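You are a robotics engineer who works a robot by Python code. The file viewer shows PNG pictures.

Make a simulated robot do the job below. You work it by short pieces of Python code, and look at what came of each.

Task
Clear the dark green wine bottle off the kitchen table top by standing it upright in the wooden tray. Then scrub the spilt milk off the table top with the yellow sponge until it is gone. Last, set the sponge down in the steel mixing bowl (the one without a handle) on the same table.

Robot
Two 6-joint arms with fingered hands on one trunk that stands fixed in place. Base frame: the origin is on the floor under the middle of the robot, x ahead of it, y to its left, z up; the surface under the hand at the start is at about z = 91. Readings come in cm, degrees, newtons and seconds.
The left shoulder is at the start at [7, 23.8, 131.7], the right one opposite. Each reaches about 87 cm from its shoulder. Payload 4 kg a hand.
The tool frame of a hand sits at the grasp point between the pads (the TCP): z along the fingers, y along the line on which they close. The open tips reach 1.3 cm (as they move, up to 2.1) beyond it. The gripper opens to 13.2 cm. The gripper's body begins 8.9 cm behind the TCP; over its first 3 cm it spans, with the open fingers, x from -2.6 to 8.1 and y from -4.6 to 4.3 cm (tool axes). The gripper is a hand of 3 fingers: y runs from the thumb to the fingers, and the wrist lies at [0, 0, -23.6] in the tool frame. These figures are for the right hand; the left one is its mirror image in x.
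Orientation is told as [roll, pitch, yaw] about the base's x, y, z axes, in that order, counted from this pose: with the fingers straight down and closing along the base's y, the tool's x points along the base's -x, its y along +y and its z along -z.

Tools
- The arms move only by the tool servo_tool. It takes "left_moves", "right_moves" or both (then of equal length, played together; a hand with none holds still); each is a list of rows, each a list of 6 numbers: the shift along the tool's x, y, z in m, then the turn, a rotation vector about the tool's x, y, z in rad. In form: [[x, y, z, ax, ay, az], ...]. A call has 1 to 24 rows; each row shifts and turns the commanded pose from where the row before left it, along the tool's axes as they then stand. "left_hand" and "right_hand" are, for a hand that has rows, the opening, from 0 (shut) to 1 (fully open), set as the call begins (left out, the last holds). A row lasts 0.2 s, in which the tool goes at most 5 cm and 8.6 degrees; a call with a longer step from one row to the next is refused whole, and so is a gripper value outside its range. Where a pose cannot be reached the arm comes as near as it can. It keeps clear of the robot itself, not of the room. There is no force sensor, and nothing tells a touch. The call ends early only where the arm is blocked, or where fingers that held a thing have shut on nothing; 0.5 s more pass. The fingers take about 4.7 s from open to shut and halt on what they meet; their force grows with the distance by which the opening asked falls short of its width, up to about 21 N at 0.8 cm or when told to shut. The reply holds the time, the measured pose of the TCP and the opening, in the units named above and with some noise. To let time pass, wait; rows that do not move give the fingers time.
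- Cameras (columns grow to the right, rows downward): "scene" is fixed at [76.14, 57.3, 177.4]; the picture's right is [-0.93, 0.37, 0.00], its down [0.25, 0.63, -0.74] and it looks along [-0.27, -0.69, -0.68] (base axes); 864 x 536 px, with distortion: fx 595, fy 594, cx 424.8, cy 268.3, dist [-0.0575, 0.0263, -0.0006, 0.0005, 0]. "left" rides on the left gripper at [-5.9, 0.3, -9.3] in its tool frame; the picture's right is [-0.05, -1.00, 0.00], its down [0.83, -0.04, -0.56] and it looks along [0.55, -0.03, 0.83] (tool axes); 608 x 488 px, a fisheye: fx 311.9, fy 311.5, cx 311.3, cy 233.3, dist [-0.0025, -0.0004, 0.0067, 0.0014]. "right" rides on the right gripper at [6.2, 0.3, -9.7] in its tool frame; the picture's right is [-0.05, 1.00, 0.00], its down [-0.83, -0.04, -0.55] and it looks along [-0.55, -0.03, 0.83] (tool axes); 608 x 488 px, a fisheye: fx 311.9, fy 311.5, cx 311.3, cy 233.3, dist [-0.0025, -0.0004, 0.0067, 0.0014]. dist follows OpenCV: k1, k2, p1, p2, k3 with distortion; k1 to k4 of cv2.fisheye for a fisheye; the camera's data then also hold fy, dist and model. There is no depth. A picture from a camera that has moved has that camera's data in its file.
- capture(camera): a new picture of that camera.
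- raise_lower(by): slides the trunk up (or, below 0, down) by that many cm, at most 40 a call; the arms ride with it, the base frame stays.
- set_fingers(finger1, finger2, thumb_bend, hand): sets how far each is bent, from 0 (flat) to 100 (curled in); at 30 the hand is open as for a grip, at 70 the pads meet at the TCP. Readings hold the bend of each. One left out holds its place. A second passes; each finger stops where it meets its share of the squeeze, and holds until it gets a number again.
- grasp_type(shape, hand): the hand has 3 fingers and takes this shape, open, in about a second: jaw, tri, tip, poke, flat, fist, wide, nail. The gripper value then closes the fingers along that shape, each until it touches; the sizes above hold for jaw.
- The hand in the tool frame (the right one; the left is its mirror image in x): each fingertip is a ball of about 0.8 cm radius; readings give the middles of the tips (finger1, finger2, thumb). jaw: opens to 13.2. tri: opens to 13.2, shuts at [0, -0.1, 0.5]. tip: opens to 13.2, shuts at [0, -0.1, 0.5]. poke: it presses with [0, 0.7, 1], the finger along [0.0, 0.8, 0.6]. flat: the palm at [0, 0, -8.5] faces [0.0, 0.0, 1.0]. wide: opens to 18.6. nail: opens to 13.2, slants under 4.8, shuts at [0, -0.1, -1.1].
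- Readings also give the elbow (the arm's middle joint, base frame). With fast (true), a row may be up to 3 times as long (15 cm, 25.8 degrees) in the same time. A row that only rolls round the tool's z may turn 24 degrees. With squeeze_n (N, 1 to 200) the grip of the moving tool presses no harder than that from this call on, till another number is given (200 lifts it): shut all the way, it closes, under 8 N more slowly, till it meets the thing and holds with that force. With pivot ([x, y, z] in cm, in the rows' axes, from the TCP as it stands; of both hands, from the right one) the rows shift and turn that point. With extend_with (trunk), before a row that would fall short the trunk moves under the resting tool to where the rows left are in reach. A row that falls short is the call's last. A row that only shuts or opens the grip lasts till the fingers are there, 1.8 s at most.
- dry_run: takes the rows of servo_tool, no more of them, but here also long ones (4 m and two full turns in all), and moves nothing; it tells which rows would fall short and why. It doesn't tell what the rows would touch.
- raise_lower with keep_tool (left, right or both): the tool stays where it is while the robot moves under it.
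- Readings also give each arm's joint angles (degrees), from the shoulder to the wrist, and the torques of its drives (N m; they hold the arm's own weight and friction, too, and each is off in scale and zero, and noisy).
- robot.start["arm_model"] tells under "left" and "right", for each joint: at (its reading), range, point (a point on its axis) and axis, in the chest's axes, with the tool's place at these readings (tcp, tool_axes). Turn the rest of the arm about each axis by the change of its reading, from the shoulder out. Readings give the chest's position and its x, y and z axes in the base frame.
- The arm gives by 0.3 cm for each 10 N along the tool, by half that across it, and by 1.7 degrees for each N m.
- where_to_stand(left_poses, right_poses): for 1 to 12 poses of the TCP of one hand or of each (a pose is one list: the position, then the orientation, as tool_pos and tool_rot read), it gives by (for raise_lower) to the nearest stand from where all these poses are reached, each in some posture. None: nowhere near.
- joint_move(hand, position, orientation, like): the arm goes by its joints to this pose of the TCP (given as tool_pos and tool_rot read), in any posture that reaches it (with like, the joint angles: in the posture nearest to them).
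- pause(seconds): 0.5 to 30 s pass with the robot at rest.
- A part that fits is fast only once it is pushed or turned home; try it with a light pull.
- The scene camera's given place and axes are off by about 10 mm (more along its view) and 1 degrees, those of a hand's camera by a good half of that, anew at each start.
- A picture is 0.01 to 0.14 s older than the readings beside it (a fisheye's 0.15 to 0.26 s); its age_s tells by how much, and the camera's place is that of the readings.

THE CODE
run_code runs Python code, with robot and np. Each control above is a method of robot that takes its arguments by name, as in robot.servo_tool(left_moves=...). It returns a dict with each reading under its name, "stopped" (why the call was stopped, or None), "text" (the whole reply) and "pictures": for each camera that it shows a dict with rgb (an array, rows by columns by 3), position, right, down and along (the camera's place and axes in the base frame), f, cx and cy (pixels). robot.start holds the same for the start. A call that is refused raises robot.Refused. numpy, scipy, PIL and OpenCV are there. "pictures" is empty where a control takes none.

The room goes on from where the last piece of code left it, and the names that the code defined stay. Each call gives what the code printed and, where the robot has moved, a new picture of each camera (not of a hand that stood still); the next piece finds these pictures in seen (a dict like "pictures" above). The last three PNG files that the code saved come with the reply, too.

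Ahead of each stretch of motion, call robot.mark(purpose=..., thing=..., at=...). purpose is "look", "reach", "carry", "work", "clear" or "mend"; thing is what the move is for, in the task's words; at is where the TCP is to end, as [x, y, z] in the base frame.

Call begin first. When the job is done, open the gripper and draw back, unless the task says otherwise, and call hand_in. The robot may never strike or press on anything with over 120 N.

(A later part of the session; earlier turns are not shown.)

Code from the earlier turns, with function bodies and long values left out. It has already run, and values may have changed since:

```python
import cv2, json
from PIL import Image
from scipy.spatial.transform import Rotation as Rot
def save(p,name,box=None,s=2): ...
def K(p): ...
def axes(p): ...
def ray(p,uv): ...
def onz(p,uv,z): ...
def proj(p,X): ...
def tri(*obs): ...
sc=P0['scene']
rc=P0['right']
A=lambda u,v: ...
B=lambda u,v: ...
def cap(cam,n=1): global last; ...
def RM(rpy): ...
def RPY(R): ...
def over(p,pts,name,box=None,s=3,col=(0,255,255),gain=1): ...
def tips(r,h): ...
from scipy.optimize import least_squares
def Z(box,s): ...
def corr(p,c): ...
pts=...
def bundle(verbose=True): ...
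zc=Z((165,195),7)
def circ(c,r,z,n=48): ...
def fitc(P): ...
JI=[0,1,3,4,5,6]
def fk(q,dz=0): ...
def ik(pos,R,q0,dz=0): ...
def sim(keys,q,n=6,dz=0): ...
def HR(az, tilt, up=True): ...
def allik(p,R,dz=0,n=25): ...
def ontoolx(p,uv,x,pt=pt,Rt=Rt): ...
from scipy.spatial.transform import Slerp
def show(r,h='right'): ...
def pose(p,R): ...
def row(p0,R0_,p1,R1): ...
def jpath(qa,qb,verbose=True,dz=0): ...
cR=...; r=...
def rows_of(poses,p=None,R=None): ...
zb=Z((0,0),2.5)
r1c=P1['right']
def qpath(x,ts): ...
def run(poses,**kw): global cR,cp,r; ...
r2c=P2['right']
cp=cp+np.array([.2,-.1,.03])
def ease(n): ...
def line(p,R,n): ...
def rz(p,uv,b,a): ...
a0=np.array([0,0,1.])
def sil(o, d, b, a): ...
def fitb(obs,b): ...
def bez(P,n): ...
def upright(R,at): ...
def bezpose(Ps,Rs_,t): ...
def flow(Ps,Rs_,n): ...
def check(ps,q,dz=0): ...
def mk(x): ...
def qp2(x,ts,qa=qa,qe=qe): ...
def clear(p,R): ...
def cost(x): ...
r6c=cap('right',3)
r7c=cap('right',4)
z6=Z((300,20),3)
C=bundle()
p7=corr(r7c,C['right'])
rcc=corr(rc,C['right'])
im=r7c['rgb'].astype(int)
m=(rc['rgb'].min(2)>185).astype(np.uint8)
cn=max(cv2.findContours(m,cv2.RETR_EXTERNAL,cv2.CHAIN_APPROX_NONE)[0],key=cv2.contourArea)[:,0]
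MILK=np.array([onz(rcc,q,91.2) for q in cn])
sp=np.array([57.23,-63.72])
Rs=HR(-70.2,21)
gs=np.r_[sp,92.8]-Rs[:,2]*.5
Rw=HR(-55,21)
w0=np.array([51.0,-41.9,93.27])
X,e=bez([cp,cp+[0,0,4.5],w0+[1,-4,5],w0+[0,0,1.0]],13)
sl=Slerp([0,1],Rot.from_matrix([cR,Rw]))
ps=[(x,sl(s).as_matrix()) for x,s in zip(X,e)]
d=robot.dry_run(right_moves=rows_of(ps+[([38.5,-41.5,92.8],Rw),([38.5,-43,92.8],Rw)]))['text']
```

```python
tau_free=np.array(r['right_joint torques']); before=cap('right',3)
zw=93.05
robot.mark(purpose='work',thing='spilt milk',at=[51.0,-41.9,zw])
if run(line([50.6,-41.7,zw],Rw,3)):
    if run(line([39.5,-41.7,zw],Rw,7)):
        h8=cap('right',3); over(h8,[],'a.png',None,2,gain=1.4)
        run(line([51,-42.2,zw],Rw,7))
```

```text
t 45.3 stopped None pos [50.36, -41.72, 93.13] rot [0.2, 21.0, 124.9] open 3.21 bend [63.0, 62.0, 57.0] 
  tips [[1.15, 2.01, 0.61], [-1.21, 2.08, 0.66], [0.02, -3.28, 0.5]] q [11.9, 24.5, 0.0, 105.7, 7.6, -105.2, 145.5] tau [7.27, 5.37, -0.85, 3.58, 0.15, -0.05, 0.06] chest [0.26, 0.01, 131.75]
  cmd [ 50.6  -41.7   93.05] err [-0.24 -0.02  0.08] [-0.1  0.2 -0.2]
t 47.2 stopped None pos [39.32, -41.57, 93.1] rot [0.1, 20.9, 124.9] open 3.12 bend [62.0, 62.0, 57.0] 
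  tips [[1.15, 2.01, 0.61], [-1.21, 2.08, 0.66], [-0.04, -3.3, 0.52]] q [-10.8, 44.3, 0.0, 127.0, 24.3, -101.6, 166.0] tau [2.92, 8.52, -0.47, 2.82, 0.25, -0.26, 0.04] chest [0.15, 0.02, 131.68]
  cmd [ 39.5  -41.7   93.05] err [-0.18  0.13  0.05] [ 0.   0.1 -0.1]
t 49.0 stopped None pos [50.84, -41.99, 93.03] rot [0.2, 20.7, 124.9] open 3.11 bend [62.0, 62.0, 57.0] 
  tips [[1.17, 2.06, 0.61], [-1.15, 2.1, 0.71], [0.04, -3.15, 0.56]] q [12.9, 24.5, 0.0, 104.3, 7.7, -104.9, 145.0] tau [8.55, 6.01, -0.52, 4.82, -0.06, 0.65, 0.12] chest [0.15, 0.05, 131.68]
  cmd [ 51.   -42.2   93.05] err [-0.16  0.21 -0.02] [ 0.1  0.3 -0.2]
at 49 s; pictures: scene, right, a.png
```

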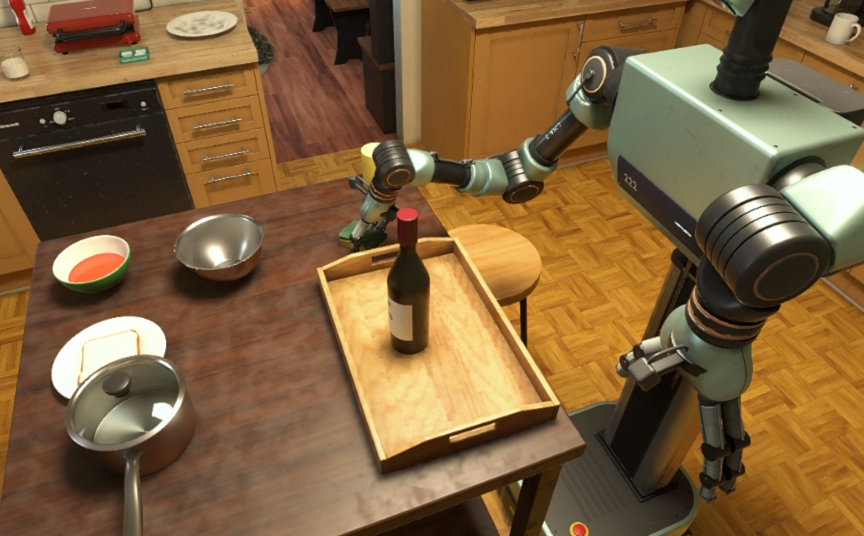

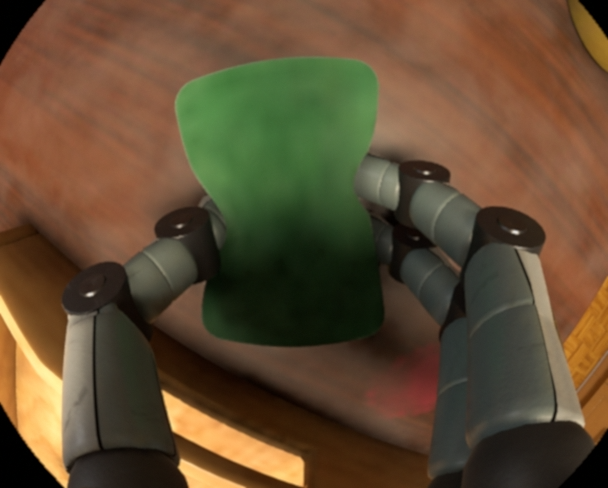

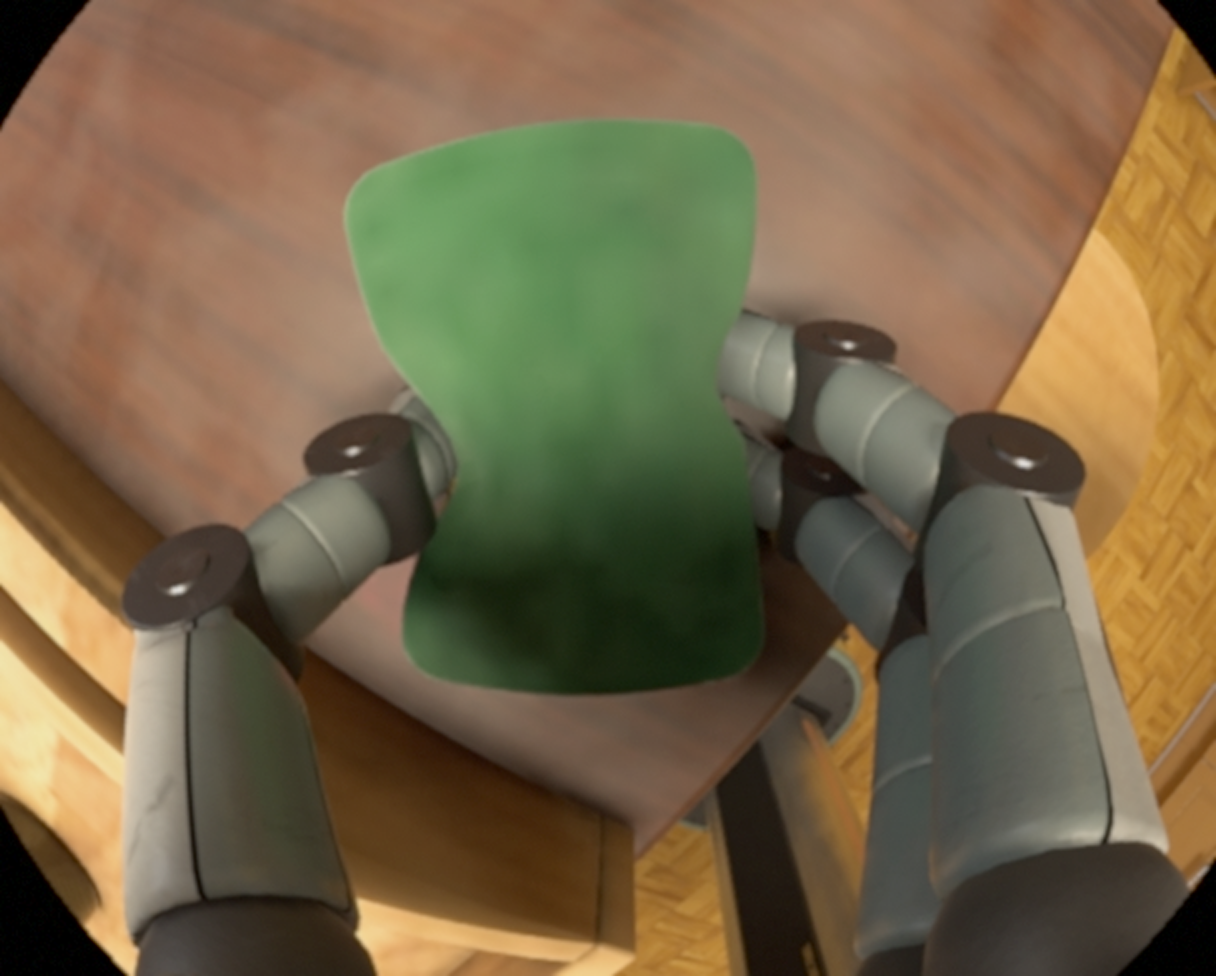

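```python
h9=cap('right',5); s9=cap('scene',8)
def ortho(p,x0=35,x1=56,y0=-50,y1=-33,s=28,z=91.0,gain=1.4):
    xs=np.linspace(x1,x0,int((x1-x0)*s));ys=np.linspace(y1,y0,int((y1-y0)*s));Xg,Yg=np.meshgrid(xs,ys,indexing='ij')
    uv=proj(p,np.c_[Xg.ravel(),Yg.ravel(),np.full(Xg.size,z)]).reshape(*Xg.shape,2).astype(np.float32)
    im=cv2.remap(p['rgb'],uv[...,0],uv[...,1],cv2.INTER_CUBIC); im=(255*(im/255.)**(1/gain)).astype(np.uint8)
    for m in MILK[::3]: cv2.circle(im,(int((y1-m[1])*s),int((x1-m[0])*s)),1,(0,255,255),-1)
    return im
R_=lambda p:corr(p,C['right']);S_=lambda p:corr(p,C['scene'])
Image.fromarray(np.vstack([np.hstack([ortho(R_(rc)),ortho(R_(h8)),ortho(R_(h9))]),np.hstack([ortho(R_(r7c)),ortho(S_(sc)),ortho(S_(s9))])])).save('a.png')
```

```text
at 49 s; pictures: a.png
```

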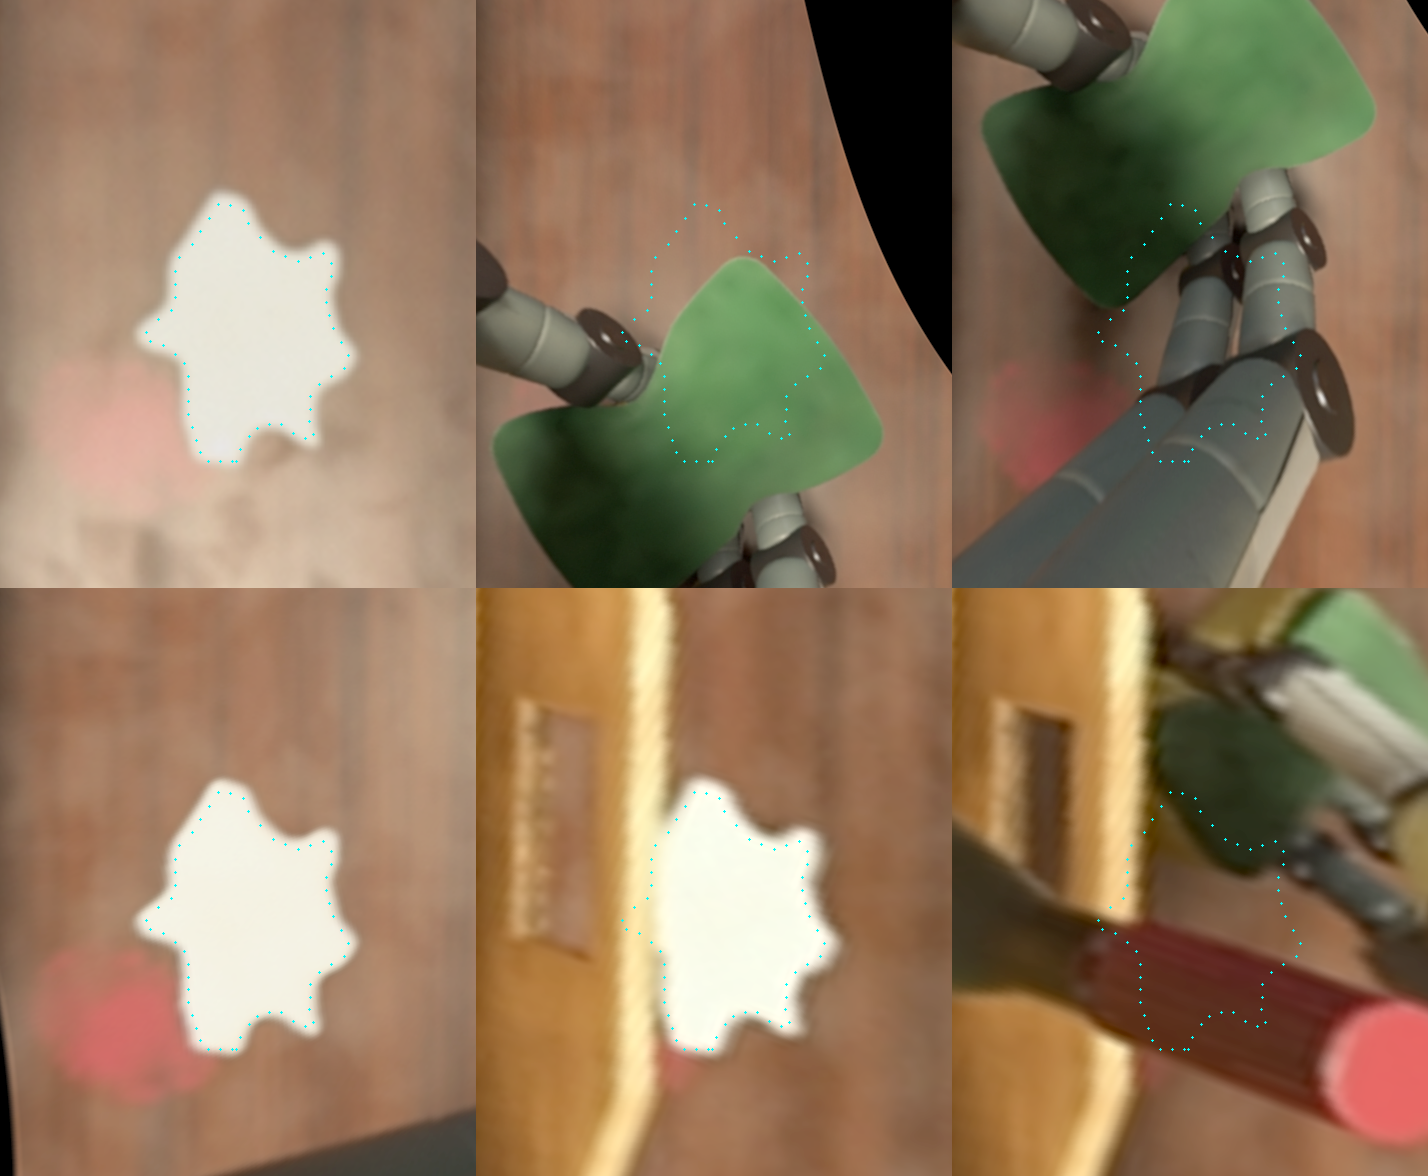

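```python
scc=S_(sc);rcc=R_(rc);pr=R_(r1c);p2=R_(r2c)
rim=[(scc,zc(*q)) for q in [(62,385),(130,255),(260,163),(370,138),(560,138),(650,185),(694,270),(660,375),(400,518),(290,527),(150,497)]]+[(pr,zb(*q)) for q in [(965,505),(985,465),(1040,445),(1110,439),(1180,448),(1000,572),(1080,612),(1170,635)]]+[(rcc,B(*q)) for q in [(486,935),(530,873),(620,849),(715,870),(762,925)]]
s=least_squares(lambda x:[np.hypot(*(onz(p,uv,x[2])[:2]-x[:2]))-x[3] for p,uv in rim],[81,-43.7,100.2,9]);print(s.x.round(2),np.abs(s.fun).max().round(2)); bw=s.x
print([tuple(np.round(rz(pr,zb(*q),np.r_[bw[:2],91],a0),2).tolist()) for q in [(978,560),(990,600),(1015,645),(1050,678)]])
Rm=HR(-17,28); mid=np.array([62,-42.8,104.5]); Rb=HR(-15,38); top=np.r_[bw[0]-.6,bw[1]+.1,109]
ps=flow([cp,cp+[1,0,5.5],mid],[cR,cR,Rm],10)
d=robot.dry_run(right_moves=rows_of(ps+[(top,Rb)]))['text'];print(d); check(ps+[(top,Rb)],np.array(r['right_joint angles'])[JI])
if d.startswith('every'):
    robot.mark(purpose='carry',thing='yellow sponge',at=[round(top[0],1),round(top[1],1),95.0]); run(ps)
    h10=cap('right',6); s10=cap('scene',8)
    Image.fromarray(np.hstack([ortho(R_(r7c)),ortho(R_(h10)),ortho(S_(s10))])).save('a.png'); over(h10,[],'b.png',(160,320,460,488),4.5,gain=1.4)
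```

```text
[ 81.26 -43.71 100.02   9.14] 0.56
[(5.58, 8.26), (3.11, 7.42), (0.17, 5.74), (-1.92, 3.47)]
every row is in reach
right fingertips at the last pose, as now bent (base frame): [[81.3, -45.9, 109.3], [79.5, -45.4, 107.7], [81.7, -40.6, 108.6]]
[ 51.3 -42.2  94.2] [  14.   25.  104.    8. -106.  144.] 0.0 [16.3 14.2 92.5] step 1.2 0.4
[ 52.1 -42.2  95.9] [  16.   26.  105.    9. -107.  142.] 0.0 [16.3 13.6 94.1] step 1.8 2.1
[ 53.3 -42.3  97.6] [  19.   26.  104.   10. -107.  138.] 0.0 [16.5 12.8 95.8] step 2.1 3.8
[ 54.8 -42.4  99.2] [  21.   27.  104.   12. -107.  133.] 0.0 [16.8 11.9 97.3] step 2.2 5.1
[ 56.4 -42.5 100.6] [  23.   27.  102.   14. -105.  128.] 0.0 [17.3 11.1 98.7] step 2.1 5.8
[ 58.  -42.6 101.8] [  25.   28.  101.   16. -104.  122.] 0.0 [ 17.9  10.3 100. ] step 2.0 5.9
[ 59.4 -42.6 102.9] [  27.   28.   99.   18. -102.  116.] 0.0 [ 18.6   9.8 101. ] step 1.8 5.5
[ 60.6 -42.7 103.7] [  29.   29.   97.   19. -100.  112.] 0.0 [ 19.2   9.5 101.8] step 1.5 4.6
[ 61.5 -42.8 104.2] [ 30.  29.  96.  21. -99. 108.] 0.0 [ 19.7   9.3 102.3] step 1.0 3.4
[ 62.  -42.8 104.5] [ 31.  29.  95.  21. -98. 106.] 0.0 [ 20.    9.2 102.6] step 0.6 1.9
[ 80.7 -43.6 109. ] [ 65.  16.  40.   5. -68.  92.] 0.0 [ 23.8   6.7 107. ] step 19.2 10.2
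t 51.5 stopped None pos [61.92, -42.71, 104.4] rot [-0.1, 27.8, 163.1] open 3.2 bend [63.0, 62.0, 57.0] 
  tips [[1.14, 1.99, 0.61], [-1.18, 2.0, 0.56], [-0.06, -3.15, 0.49]] q [30.9, 29.4, 0.0, 95.3, 21.8, -99.0, 106.5] tau [12.52, 6.82, -1.04, 4.1, -0.23, 0.62, 0.09] chest [0.3, 0.01, 131.58]
  cmd [ 62.  -42.8 104.5] err [-0.08  0.09 -0.1 ] [0.1 0.2 0.1]
at 51 s; pictures: scene, right, a.png, b.png
```

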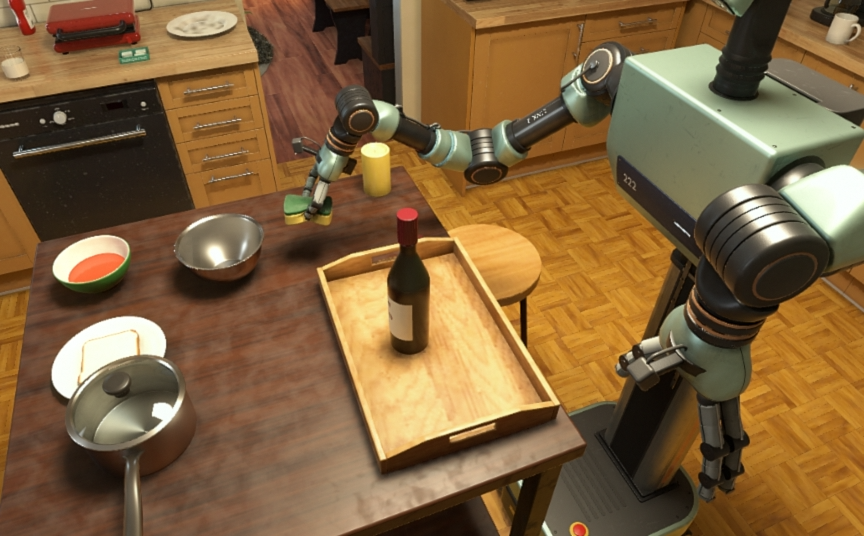

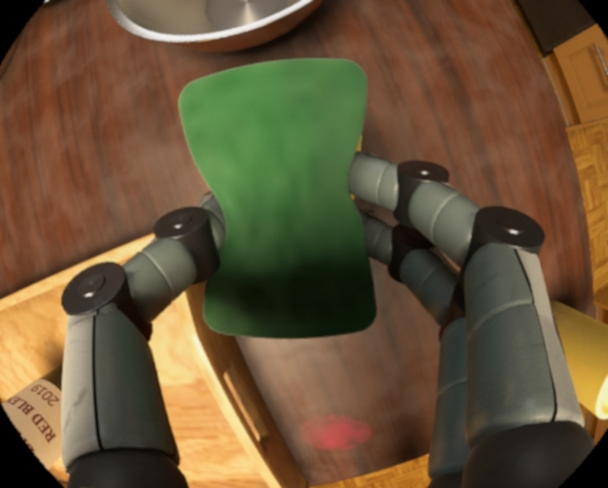

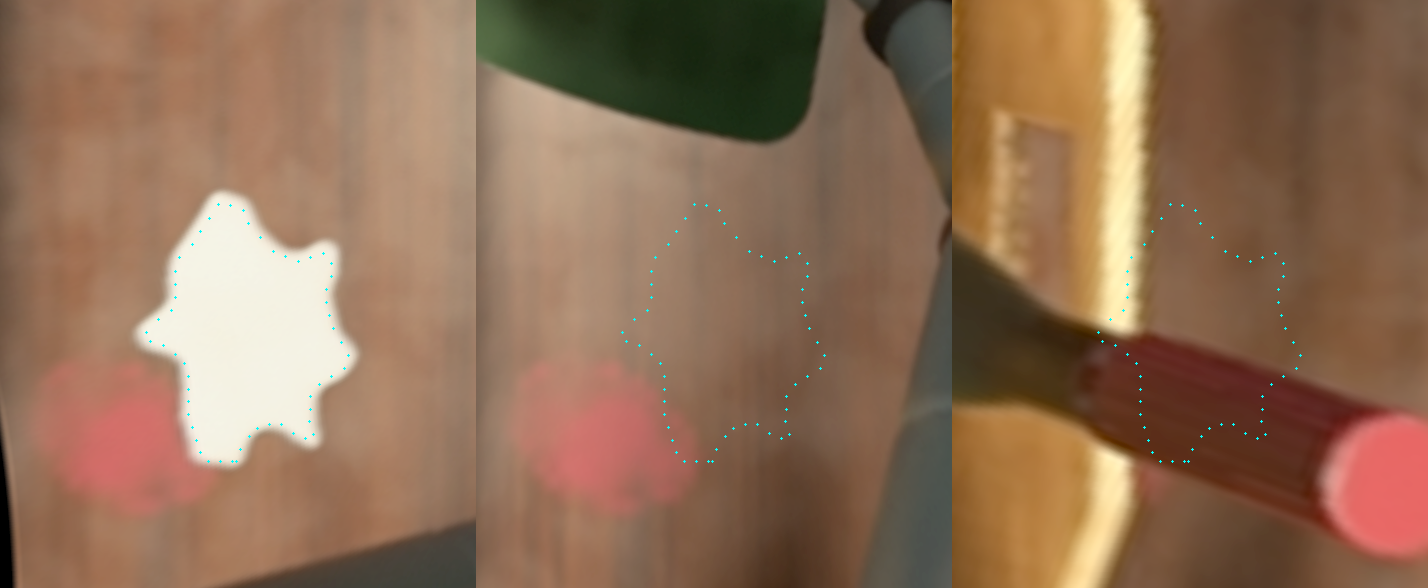

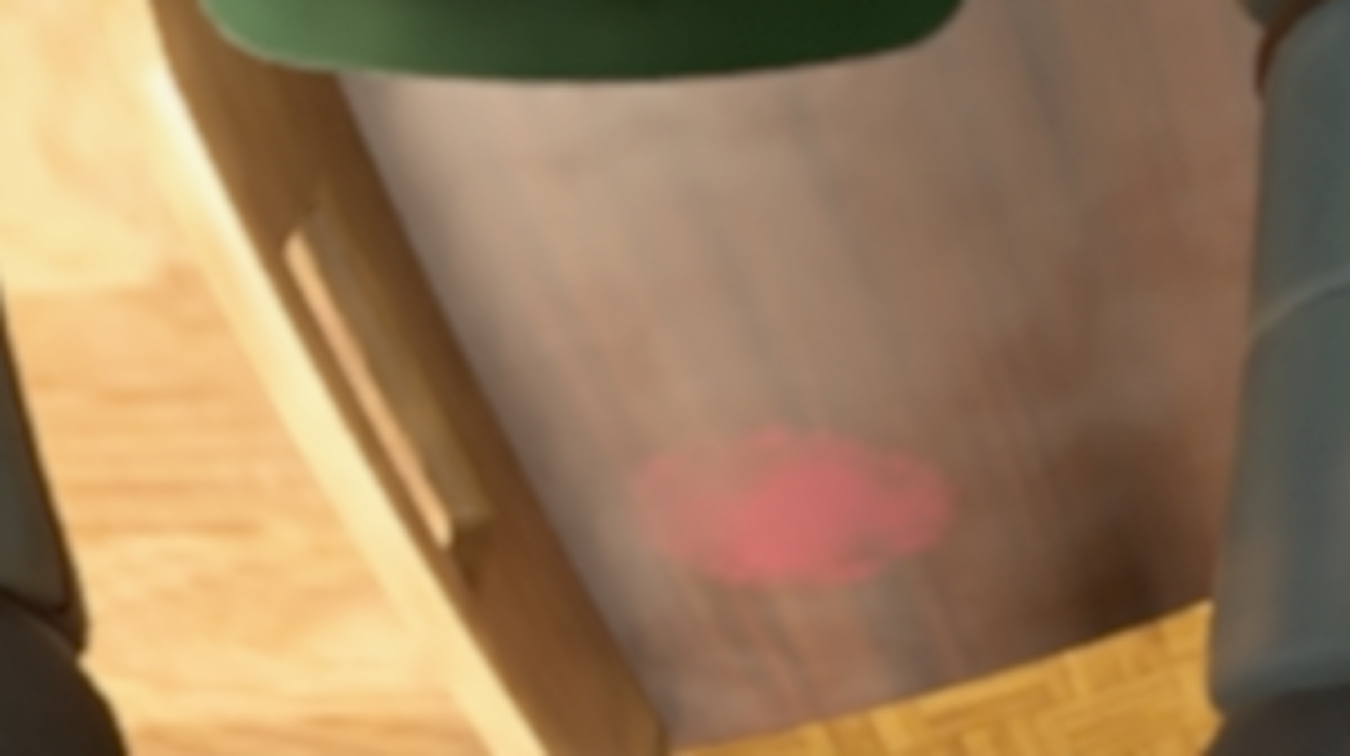

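```python
sil_pts=[(pr,zb(*q)) for q in [(978,560),(990,600),(1015,645),(1050,678),(1100,700),(1150,707),(1190,703)]]
print([(h,round(min(np.hypot(*(onz(p,uv,91+h)[:2]-bw[:2])) for p,uv in sil_pts),2)) for h in np.arange(0,9,1.)])
sil_pts=[(scc,zc(*q)) for q in [(130,500),(200,548),(280,587),(360,603),(410,606),(678,375),(665,430)]]
print([(h,round(min(np.hypot(*(onz(p,uv,91+h)[:2]-bw[:2])) for p,uv in sil_pts),2)) for h in np.arange(0,9,1.)])
Rb=HR(-15,38); top=np.r_[bw[:2],109]-np.r_[(Rb@[0,-.55,.6])[:2],0]-np.array([.2,-.05,0]); print(top)
ps=line(top,Rb,10); d=robot.dry_run(right_moves=rows_of(ps))['text'];print(d)
for z in (97.5,95,94): print(ik(np.r_[top[:2],z],Rb,[65,16,40,5,-68,92],-11.5))
if d.startswith('every'):
    robot.mark(purpose='carry',thing='yellow sponge',at=[round(top[0],1),round(top[1],1),95.0]); run(ps)
    h11=cap('right',4); over(R_(h11),np.vstack([circ(bw,bw[3],bw[2]),circ(bw,4,91.2)]),'a.png',None,2.2,gain=1.3)
```

```text
[(np.float64(0.0), np.float64(3.3)), (np.float64(1.0), np.float64(4.47)), (np.float64(2.0), np.float64(5.58)), (np.float64(3.0), np.float64(6.6)), (np.float64(4.0), np.float64(7.53)), (np.float64(5.0), np.float64(7.9)), (np.float64(6.0), np.float64(8.29)), (np.float64(7.0), np.float64(8.57)), (np.float64(8.0), np.float64(9.13))]
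[(np.float64(0.0), np.float64(2.93)), (np.float64(1.0), np.float64(3.91)), (np.float64(2.0), np.float64(4.95)), (np.float64(3.0), np.float64(5.89)), (np.float64(4.0), np.float64(6.76)), (np.float64(5.0), np.float64(7.46)), (np.float64(6.0), np.float64(7.97)), (np.float64(7.0), np.float64(8.39)), (np.float64(8.0), np.float64(8.92))]
[ 80.56140057 -44.09287996 109.        ]
every row is in reach
right fingertips at the last pose, as now bent (base frame): [[81.2, -46.3, 109.3], [79.4, -45.8, 107.8], [81.6, -41.0, 108.6]]
(array([ 65.54360988,  16.57179323,  39.8147659 ,   5.85632858,
       -68.15513674,  91.87740999]), np.float64(4.5230564858215e-14))
(array([ 63.9765254 ,  16.43115099,  38.23299927,   6.08486365,
       -65.04705174,  91.95003189]), np.float64(8.789149001482527e-11))
(array([ 63.48109296,  16.35686117,  37.35788248,   6.15001353,
       -63.68894844,  91.94968049]), np.float64(3.9539088571024105e-14))
t 54.6 stopped None pos [80.68, -44.04, 109.1] rot [0.1, 37.9, 165.1] open 3.2 bend [63.0, 62.0, 57.0] 
  tips [[1.14, 1.99, 0.61], [-1.18, 2.0, 0.56], [-0.06, -3.15, 0.49]] q [64.7, 16.6, 0.0, 41.9, 5.9, -69.4, 92.0] tau [18.42, 3.18, -0.58, 5.67, 0.07, 0.67, 0.11] chest [0.41, 0.02, 131.79]
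  cmd [ 80.56 -44.09 109.  ] err [0.12 0.05 0.1 ] [-0.1  0.1  0. ]
at 55 s; pictures: scene, right, a.png
```

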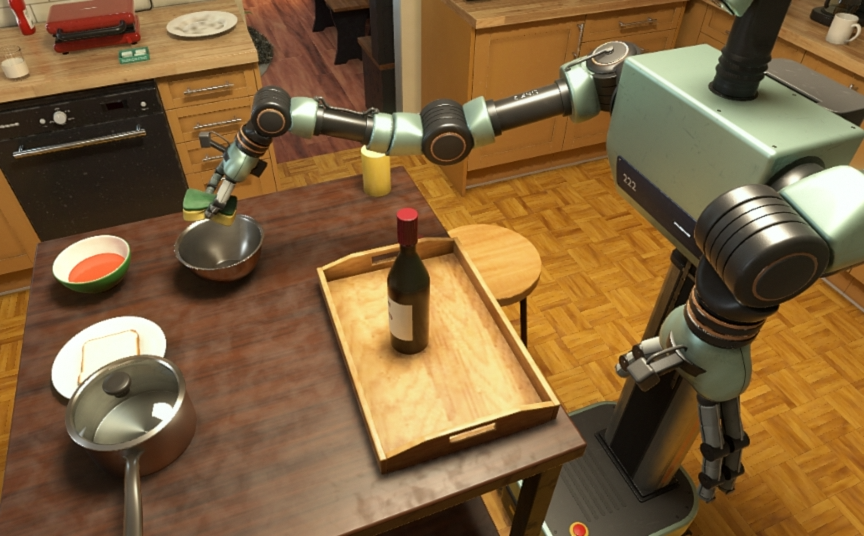

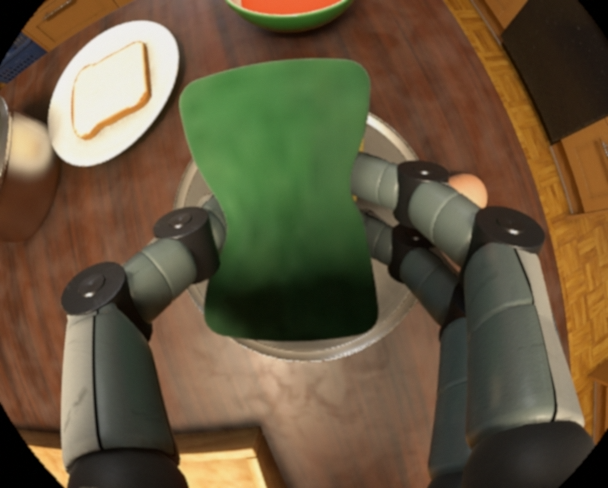

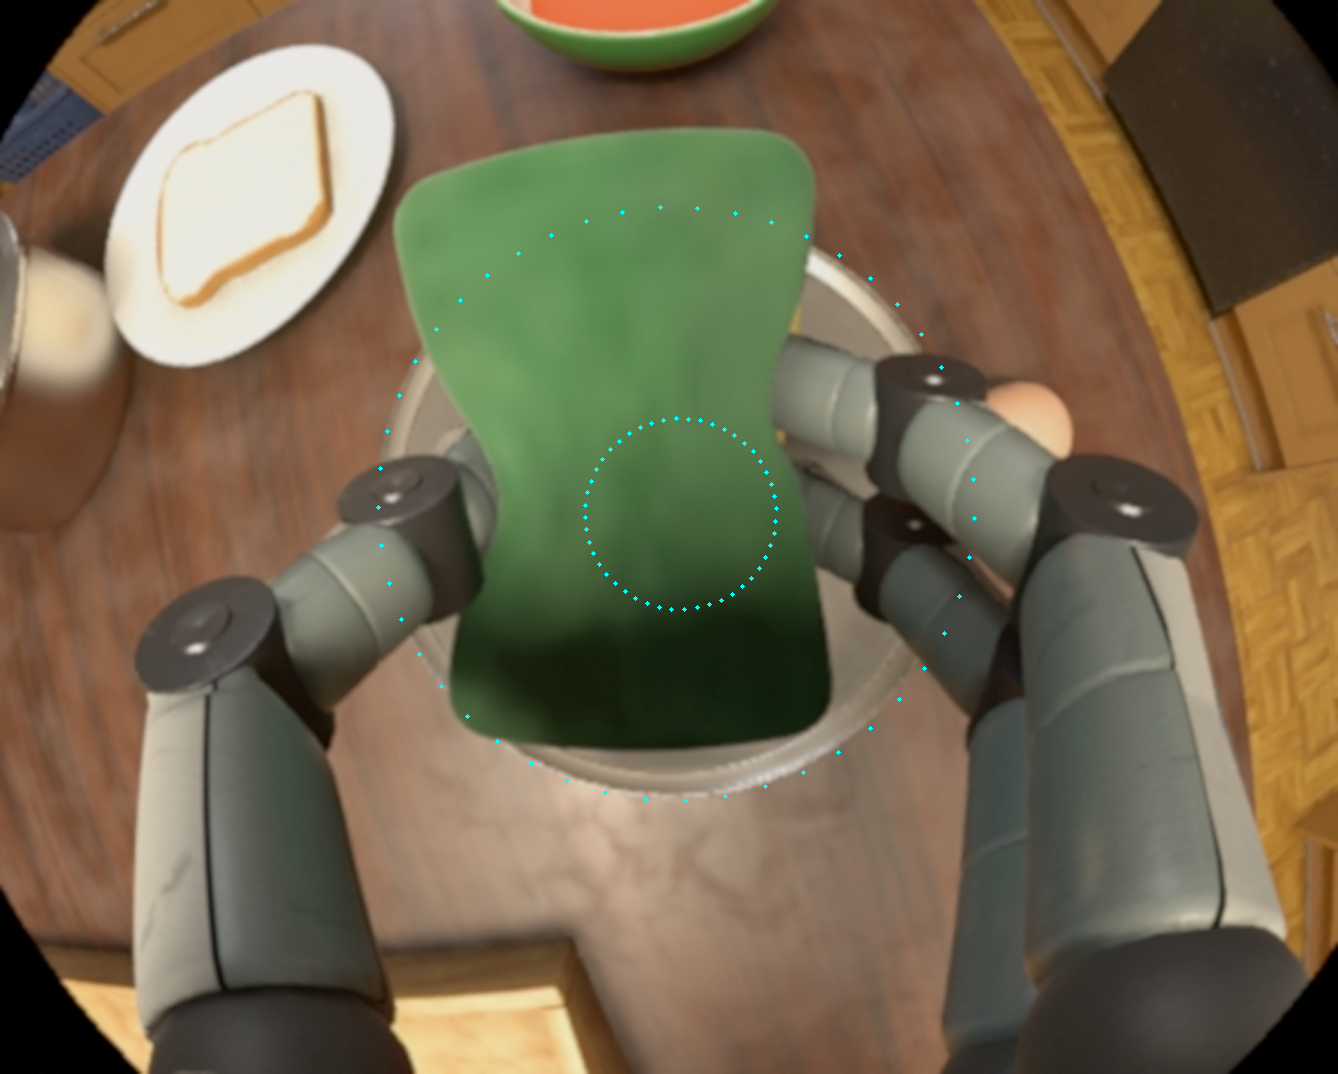

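```python
p11=R_(h11); z22=Z((0,0),2.2)
rim2=rim+[(p11,z22(*q)) for q in [(815,247),(870,288),(920,348),(420,358),(388,445),(415,635),(445,685),(560,770),(640,793),(700,796),(790,773),(860,730),(915,668)]]*2
s=least_squares(lambda x:[np.hypot(*(onz(p,uv,x[2])[:2]-x[:2]))-x[3] for p,uv in rim2],bw,loss='soft_l1',f_scale=.1);bw=s.x;print(bw.round(2))
print('inner',[np.hypot(*(onz(p11,z22(*q),bw[2])[:2]-bw[:2])).round(2) for q in [(810,272),(880,330),(680,773),(800,745),(410,450)]])
ptn=np.array(r['right_tool_pos']);Rtn=RM(r['right_tool_rot'])
for uv,x in [((930,378),2.2),((1122,500),2.3),((397,490),1.05),((206,632),1.1)]: print('now',ontoolx(p11,z22(*uv),x,ptn,Rtn))
for uv,x in [((1270,450),2.2),((1428,608),2.3),((313,573),1.05),((157,752),1.1)]: print('9.4',ontoolx(R_(r7c),zb(*uv),x,np.array([56.08,-60.97,100.05]),RM([-0.1,21.9,110.8])))
wall=np.array([(0,.25),(2.95,.25),(3.9,1),(4.95,2),(5.95,3),(6.8,4),(7.4,5),(7.8,6),(8.1,7),(8.3,8),(8.4,9)]);tt=np.linspace(0,len(wall)-1,200)
W=np.c_[np.interp(tt,range(len(wall)),wall[:,0]),np.interp(tt,range(len(wall)),wall[:,1])]
def gap(X):
    rr=np.hypot(*(X[:,:2]-bw[:2]).T);h=X[:,2]-91;d=np.hypot(rr[:,None]-W[:,0],h[:,None]-W[:,1]).min(1)
    return np.where((h<9)&(rr>np.interp(h,wall[1:,1],wall[1:,0])),-d,d)
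th=np.linspace(0,2*np.pi,16)
def disc(x,y,z,r_): return np.c_[np.full(16,x),y+r_*np.cos(th),z+r_*np.sin(th)]
FG=np.vstack([disc(-2.3,5.7,-4.9,1),disc(-2.2,5.3,-1.6,.9)]);TH=np.vstack([disc(-1.1,-5.8,-4.9,1),disc(-1.05,-5.3,-1.6,.9)]);TP=np.array([[1.2,4.5,.5],[-1.2,4.5,.5],[0,-4.6,.4]])
Rr=HR(0,21); SC=np.array([Rr.T@np.array([.2+a,.35+b,-2.4]) for a in (-4.5,4.5) for b in (-3,3)])
for tilt,fw,lat,z in [(38,.3,.2,96.0),(38,.5,.2,96.0),(37,.2,.2,96.1),(36,0,.2,96.1),(39,.6,.2,96.0),(38,.4,.3,96.2)]:
    R=HR(-15,tilt);h=np.array([np.cos(np.radians(-15)),np.sin(np.radians(-15)),0]);p=np.r_[bw[:2],z]+h*fw-R[:,1]*lat
    q,e=ik(p,R,[65,16,40,5,-68,92],-11.5)
    print(tilt,fw,p.round(2),'fing',gap(p+FG@R.T).min().round(2),'thumb',gap(p+TH@R.T).min().round(2),'tips',(gap(p+TP@R.T)-.8).round(2),'sponge',gap(p+SC@R.T).round(2),q.round(0),round(e,2))
p=cp-[0,0,11];print('after trunk',gap(p+(FG-[0,.6,0])@cR.T).min(),gap(p+SC@cR.T))
```

```text
[ 81.26 -43.66  99.98   9.02]
inner [np.float64(8.12), np.float64(8.15), np.float64(8.28), np.float64(8.37), np.float64(8.18)]
now [ 2.2   3.05 -2.1 ]
now [ 2.3   3.97 -4.96]
now [ 1.05 -3.59 -2.15]
now [ 1.1  -5.02 -4.91]
9.4 [ 2.2   5.47 -2.54]
9.4 [ 2.3   5.2  -5.55]
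9.4 [ 1.05 -5.43 -2.22]
9.4 [ 1.1  -5.74 -5.34]
38 0.3 [ 81.61 -43.55  96.  ] fing 0.25 thumb 0.43 tips [1.77 0.97 1.14] sponge [ 0.28 -0.24  0.65  0.25] [ 68.  15.  32.   5. -63.  92.] 0.0
38 0.5 [ 81.8 -43.6  96. ] fing 0.37 thumb 0.52 tips [1.71 0.98 1.12] sponge [ 0.39 -0.15  0.51  0.12] [ 70.  15.  30.   4. -62.  92.] 0.0
37 0.2 [ 81.51 -43.52  96.1 ] fing 0.26 thumb 0.43 tips [1.84 1.04 1.21] sponge [ 0.31 -0.2   0.73  0.33] [ 70.  15.  30.   4. -63.  92.] 0.0
36 0 [ 81.32 -43.47  96.1 ] fing 0.18 thumb 0.37 tips [1.87 1.03 1.22] sponge [ 0.21 -0.28  0.83  0.41] [ 71.  15.  28.   4. -64.  92.] 0.0
39 0.6 [ 81.9  -43.63  96.  ] fing 0.38 thumb 0.53 tips [1.7  0.97 1.11] sponge [ 0.43 -0.13  0.49  0.08] [ 68.  15.  32.   5. -62.  92.] 0.0
38 0.4 [ 81.73 -43.48  96.2 ] fing 0.43 thumb 0.41 tips [1.94 1.19 1.19] sponge [ 0.52 -0.11  0.74  0.25] [ 69.  15.  31.   4. -63.  92.] 0.0
after trunk 0.12688712991118348 [0.89333043 1.10206018 2.02312729 2.27077076]
at 55 s; pictures: none, as the robot has not moved
```

```python
fin=np.array([81.8,-43.6,96.0]);Rf=HR(-15,38.5); print(ik(fin,Rf,[65,16,40,5,-68,92],-10))
robot.mark(purpose='carry',thing='yellow sponge',at=fin.tolist())
r=robot.raise_lower(by=-10); show(r); cp=cp-[0,0,10]; print((np.array(r['right_tool_pos'])-cp).round(2))
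if not r['stopped'] and np.linalg.norm(np.array(r['right_tool_pos'])-cp)<.6:
    ps=flow([cp,fin+[0,0,2],fin],[cR,Rf,Rf],6); d=robot.dry_run(right_moves=rows_of(ps))['text'];print(d)
    if d.startswith('every'): run(ps)
over(cap('scene',4),[],'a.png',(160,160,300,290),7,gain=1.4)
```

```text
(array([ 68.01864549,  15.27916792,  29.5935978 ,   4.56019324,
       -59.78602263,  91.84277291]), np.float64(3.296007297698657e-14))
t 56.3 stopped None pos [80.49, -44.05, 99.15] rot [0.2, 38.1, 165.3] open 3.2 bend [63.0, 62.0, 57.0] 
  tips [[1.14, 1.99, 0.61], [-1.18, 2.0, 0.56], [-0.06, -3.15, 0.49]] q [64.6, 16.7, 0.0, 42.2, 6.0, -69.6, 92.0] tau [18.1, 3.46, -0.65, 5.63, 0.07, 0.81, 0.03] chest [0.19, 0.12, 121.71]
[-0.07  0.04  0.15]
every row is in reach
right fingertips at the last pose, as now bent (base frame): [[82.5, -45.8, 96.3], [80.7, -45.3, 94.8], [82.9, -40.5, 95.6]]
t 57.9 stopped None pos [81.63, -43.51, 96.03] rot [0.3, 38.3, 165.3] open 3.2 bend [63.0, 62.0, 57.0] 
  tips [[1.14, 1.99, 0.61], [-1.18, 2.0, 0.56], [-0.06, -3.15, 0.49]] q [66.7, 15.3, 0.0, 32.7, 4.6, -61.7, 92.1] tau [18.37, 2.78, -0.79, 5.61, 0.05, 0.76, 0.08] chest [0.24, 0.13, 121.71]
  cmd [ 81.8 -43.6  96. ] err [-0.17  0.09  0.03] [-0.2  0.3  0.1]
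at 58 s; pictures: scene, right, left, a.png
```

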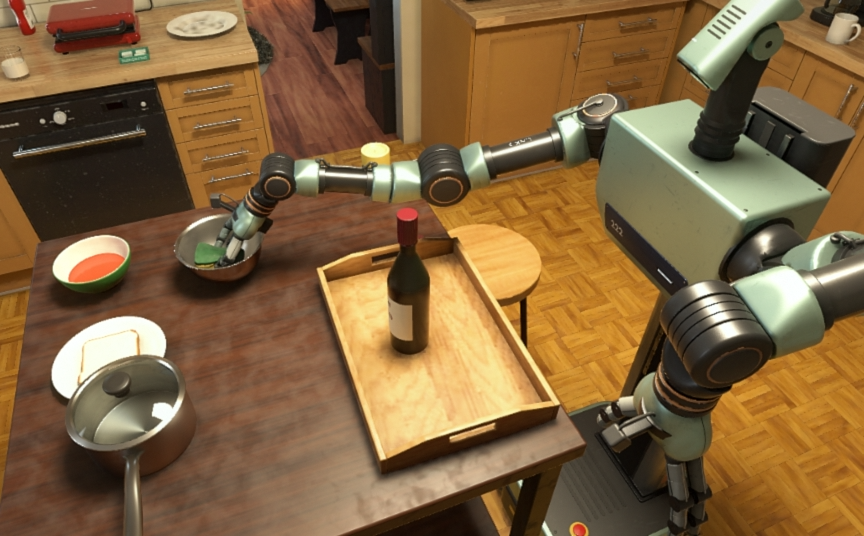

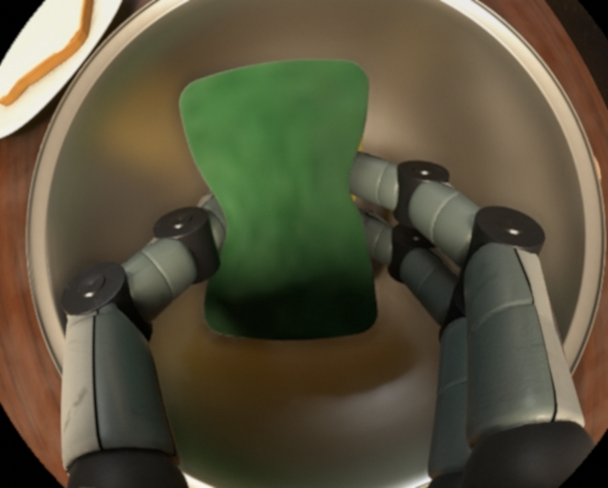

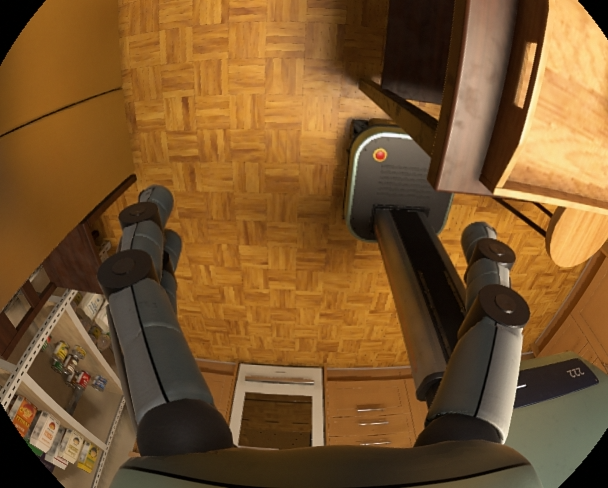

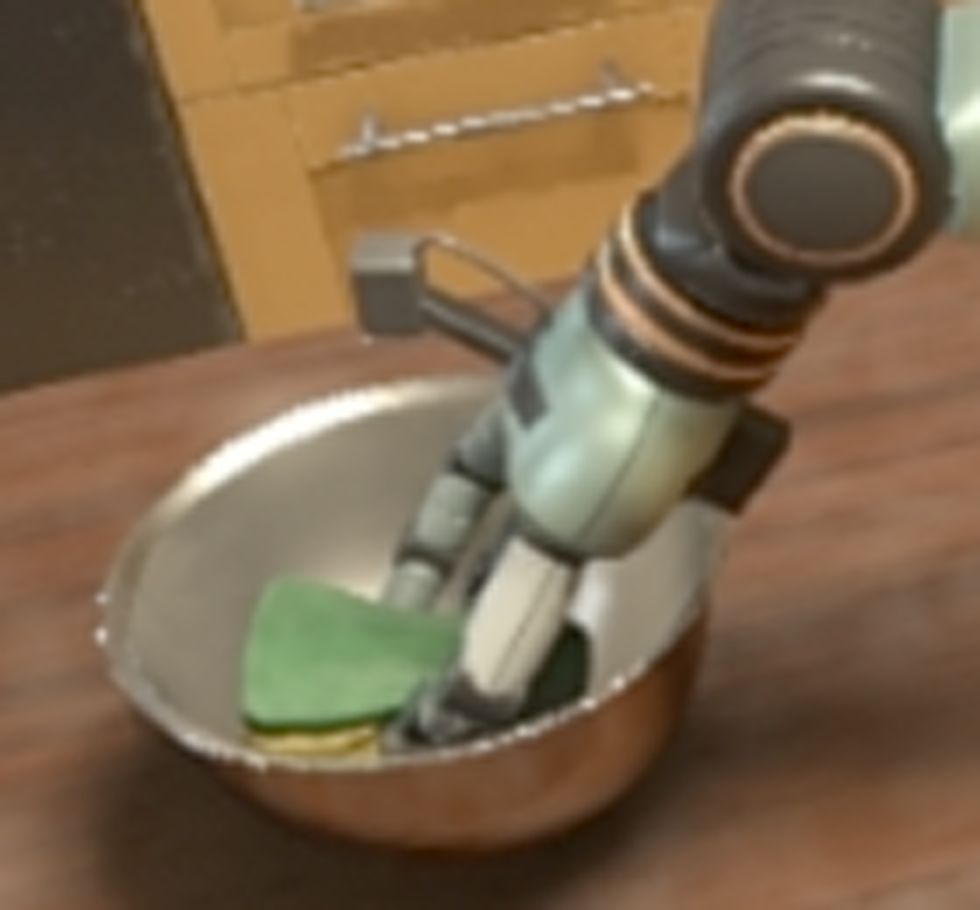

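```python
h12=cap('right',5)
def gm(p):
    im=p['rgb'].astype(int); m=((im[...,1]>im[...,0]+2)&(im[...,1]>im[...,2]*1.25+2)).astype(np.uint8); m[:45]=0;m[:,:170]=0;m[:,390:]=0;m[355:]=0
    return max(cv2.findContours(m,cv2.RETR_EXTERNAL,cv2.CHAIN_APPROX_NONE)[0],key=cv2.contourArea)[:,0]
im=cv2.resize((255*(h12['rgb']/255.)**(1/1.6)).astype(np.uint8),None,fx=3,fy=3,interpolation=cv2.INTER_CUBIC)
for u,v in gm(h11)[::4]: cv2.circle(im,(3*u+1,3*v+1),1,(255,0,0),-1)
Image.fromarray(im[90:1200,390:1350]).save('a.png')
```

```text
at 58 s; pictures: a.png
```

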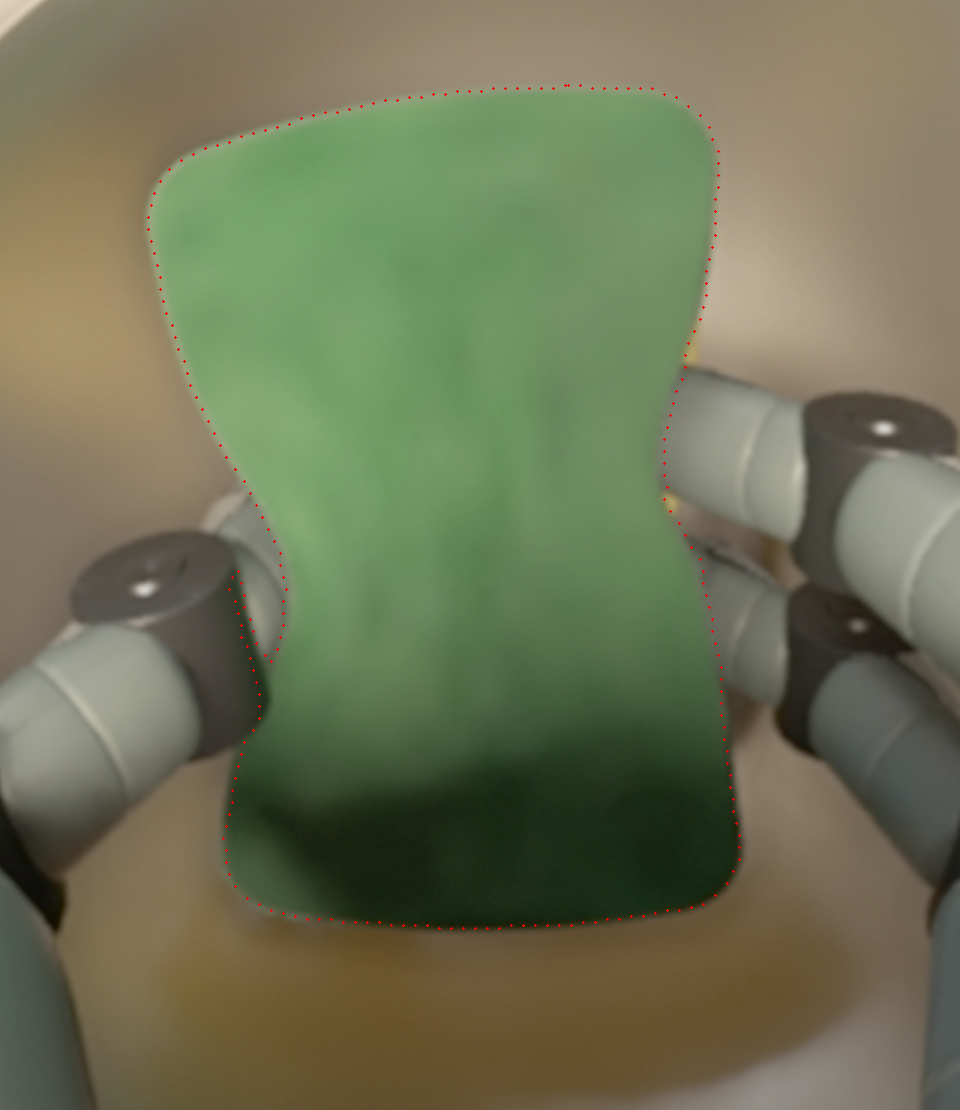

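```python
f2=cp+[.2,0,-.35]
robot.mark(purpose='carry',thing='yellow sponge',at=f2.round(1).tolist())
run(line(f2,cR,2))
out=np.array([73.5,-41.5,112.0])
robot.mark(purpose='clear',thing='yellow sponge',at=out.tolist())
run([(cp,cR)],right_hand=0.55)
ps=flow([cp,cp+[-2.6,.7,7.5],out],[cR,cR,HR(-15,42)],10); print(robot.dry_run(right_moves=rows_of(ps))['text'])
print([(gap(p+FG@R.T).min().round(2),gap(p+TH@R.T).min().round(2)) for p,R in [(cp,cR)]+ps])
```

```text
t 58.6 stopped None pos [82.0, -43.51, 95.62] rot [0.3, 38.3, 165.3] open 3.2 bend [63.0, 62.0, 57.0] 
  tips [[1.14, 1.99, 0.61], [-1.18, 2.0, 0.56], [-0.06, -3.15, 0.49]] q [67.6, 15.2, 0.0, 30.3, 4.4, -60.2, 91.9] tau [19.1, 2.19, -0.71, 5.64, -0.04, 0.72, 0.1] chest [0.23, 0.13, 121.71]
  cmd [ 82.   -43.6   95.65] err [ 0.    0.09 -0.03] [-0.2  0.3  0.1]
t 59.7 stopped None pos [82.01, -43.48, 95.65] rot [0.3, 38.3, 165.3] open 7.36 bend [48.0, 48.0, 48.0] 
  tips [[1.21, 4.54, 0.51], [-1.22, 4.52, 0.43], [0.12, -4.54, 0.43]] q [67.6, 15.2, 0.0, 30.3, 4.4, -60.2, 91.9] tau [18.97, 2.47, -0.49, 5.66, 0.02, 0.68, 0.11] chest [0.24, 0.14, 121.71]
  cmd [ 82.   -43.6   95.65] err [0.01 0.12 0.  ] [-0.2  0.3  0.1]
every row is in reach
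right fingertips at the last pose, as now bent (base frame): [[73.5, -46.1, 112.5], [71.8, -45.6, 110.9], [74.9, -37.0, 111.7]]
[(np.float64(0.43), np.float64(0.5)), (np.float64(0.41), np.float64(0.46)), (np.float64(0.31), np.float64(0.77)), (np.float64(1.33), np.float64(1.41)), (np.float64(1.71), np.float64(2.34)), (np.float64(3.41), np.float64(4.2)), (np.float64(5.53), np.float64(6.29)), (np.float64(7.62), np.float64(8.32)), (np.float64(9.41), np.float64(10.07)), (np.float64(10.72), np.float64(11.35)), (np.float64(11.45), np.float64(12.06))]
at 60 s; pictures: scene, right
```

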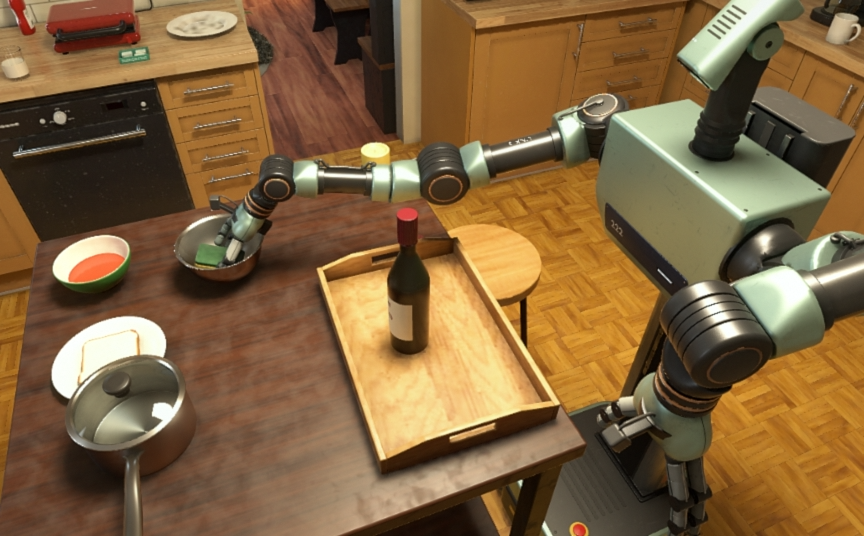

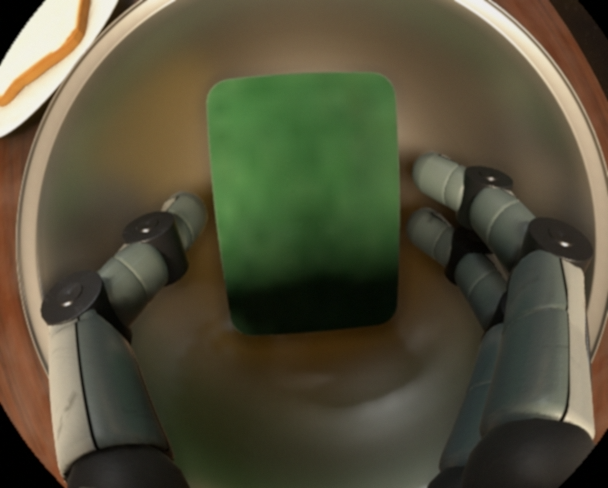

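```python
out=np.array([71.5,-41.5,114.0])
robot.mark(purpose='clear',thing='yellow sponge',at=out.tolist())
ps=flow([cp,cp+[-.6,.2,9.5],out],[cR,cR,HR(-15,44)],11); d=robot.dry_run(right_moves=rows_of(ps))['text'];print(d)
print(min(gap(p+FG@R.T).min() for p,R in ps))
if d.startswith('every'): run(ps)
sf=cap('scene',6); hf=cap('right',4)
a=cv2.resize(sc['rgb'][130:536,20:600],None,fx=1.6,fy=1.6,interpolation=cv2.INTER_CUBIC);b=cv2.resize(sf['rgb'][130:536,20:600],None,fx=1.6,fy=1.6,interpolation=cv2.INTER_CUBIC)
Image.fromarray(np.vstack([a,b])).save('a.png')
over(R_(hf),np.vstack([circ(bw,bw[3],bw[2]),MILK[::8]]),'b.png',None,2.2,gain=1.3)
```

```text
every row is in reach
right fingertips at the last pose, as now bent (base frame): [[71.5, -46.1, 114.5], [69.8, -45.6, 112.9], [72.9, -37.1, 113.7]]
0.537235557280118
t 63.1 stopped None pos [71.38, -41.35, 114.15] rot [-0.2, 43.6, 164.8] open 7.3 bend [48.0, 48.0, 48.0] 
  tips [[1.21, 4.54, 0.51], [-1.23, 4.32, 0.49], [0.12, -4.54, 0.43]] q [57.4, 20.7, 0.0, 84.6, 10.0, -99.1, 97.5] tau [15.96, 3.2, -0.83, 3.89, -0.06, 0.74, 0.06] chest [0.21, 0.14, 121.71]
  cmd [ 71.5 -41.5 114. ] err [-0.12  0.15  0.15] [ 0.2  0.3 -0.1]
at 63 s; pictures: scene, right, a.png, b.png
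```

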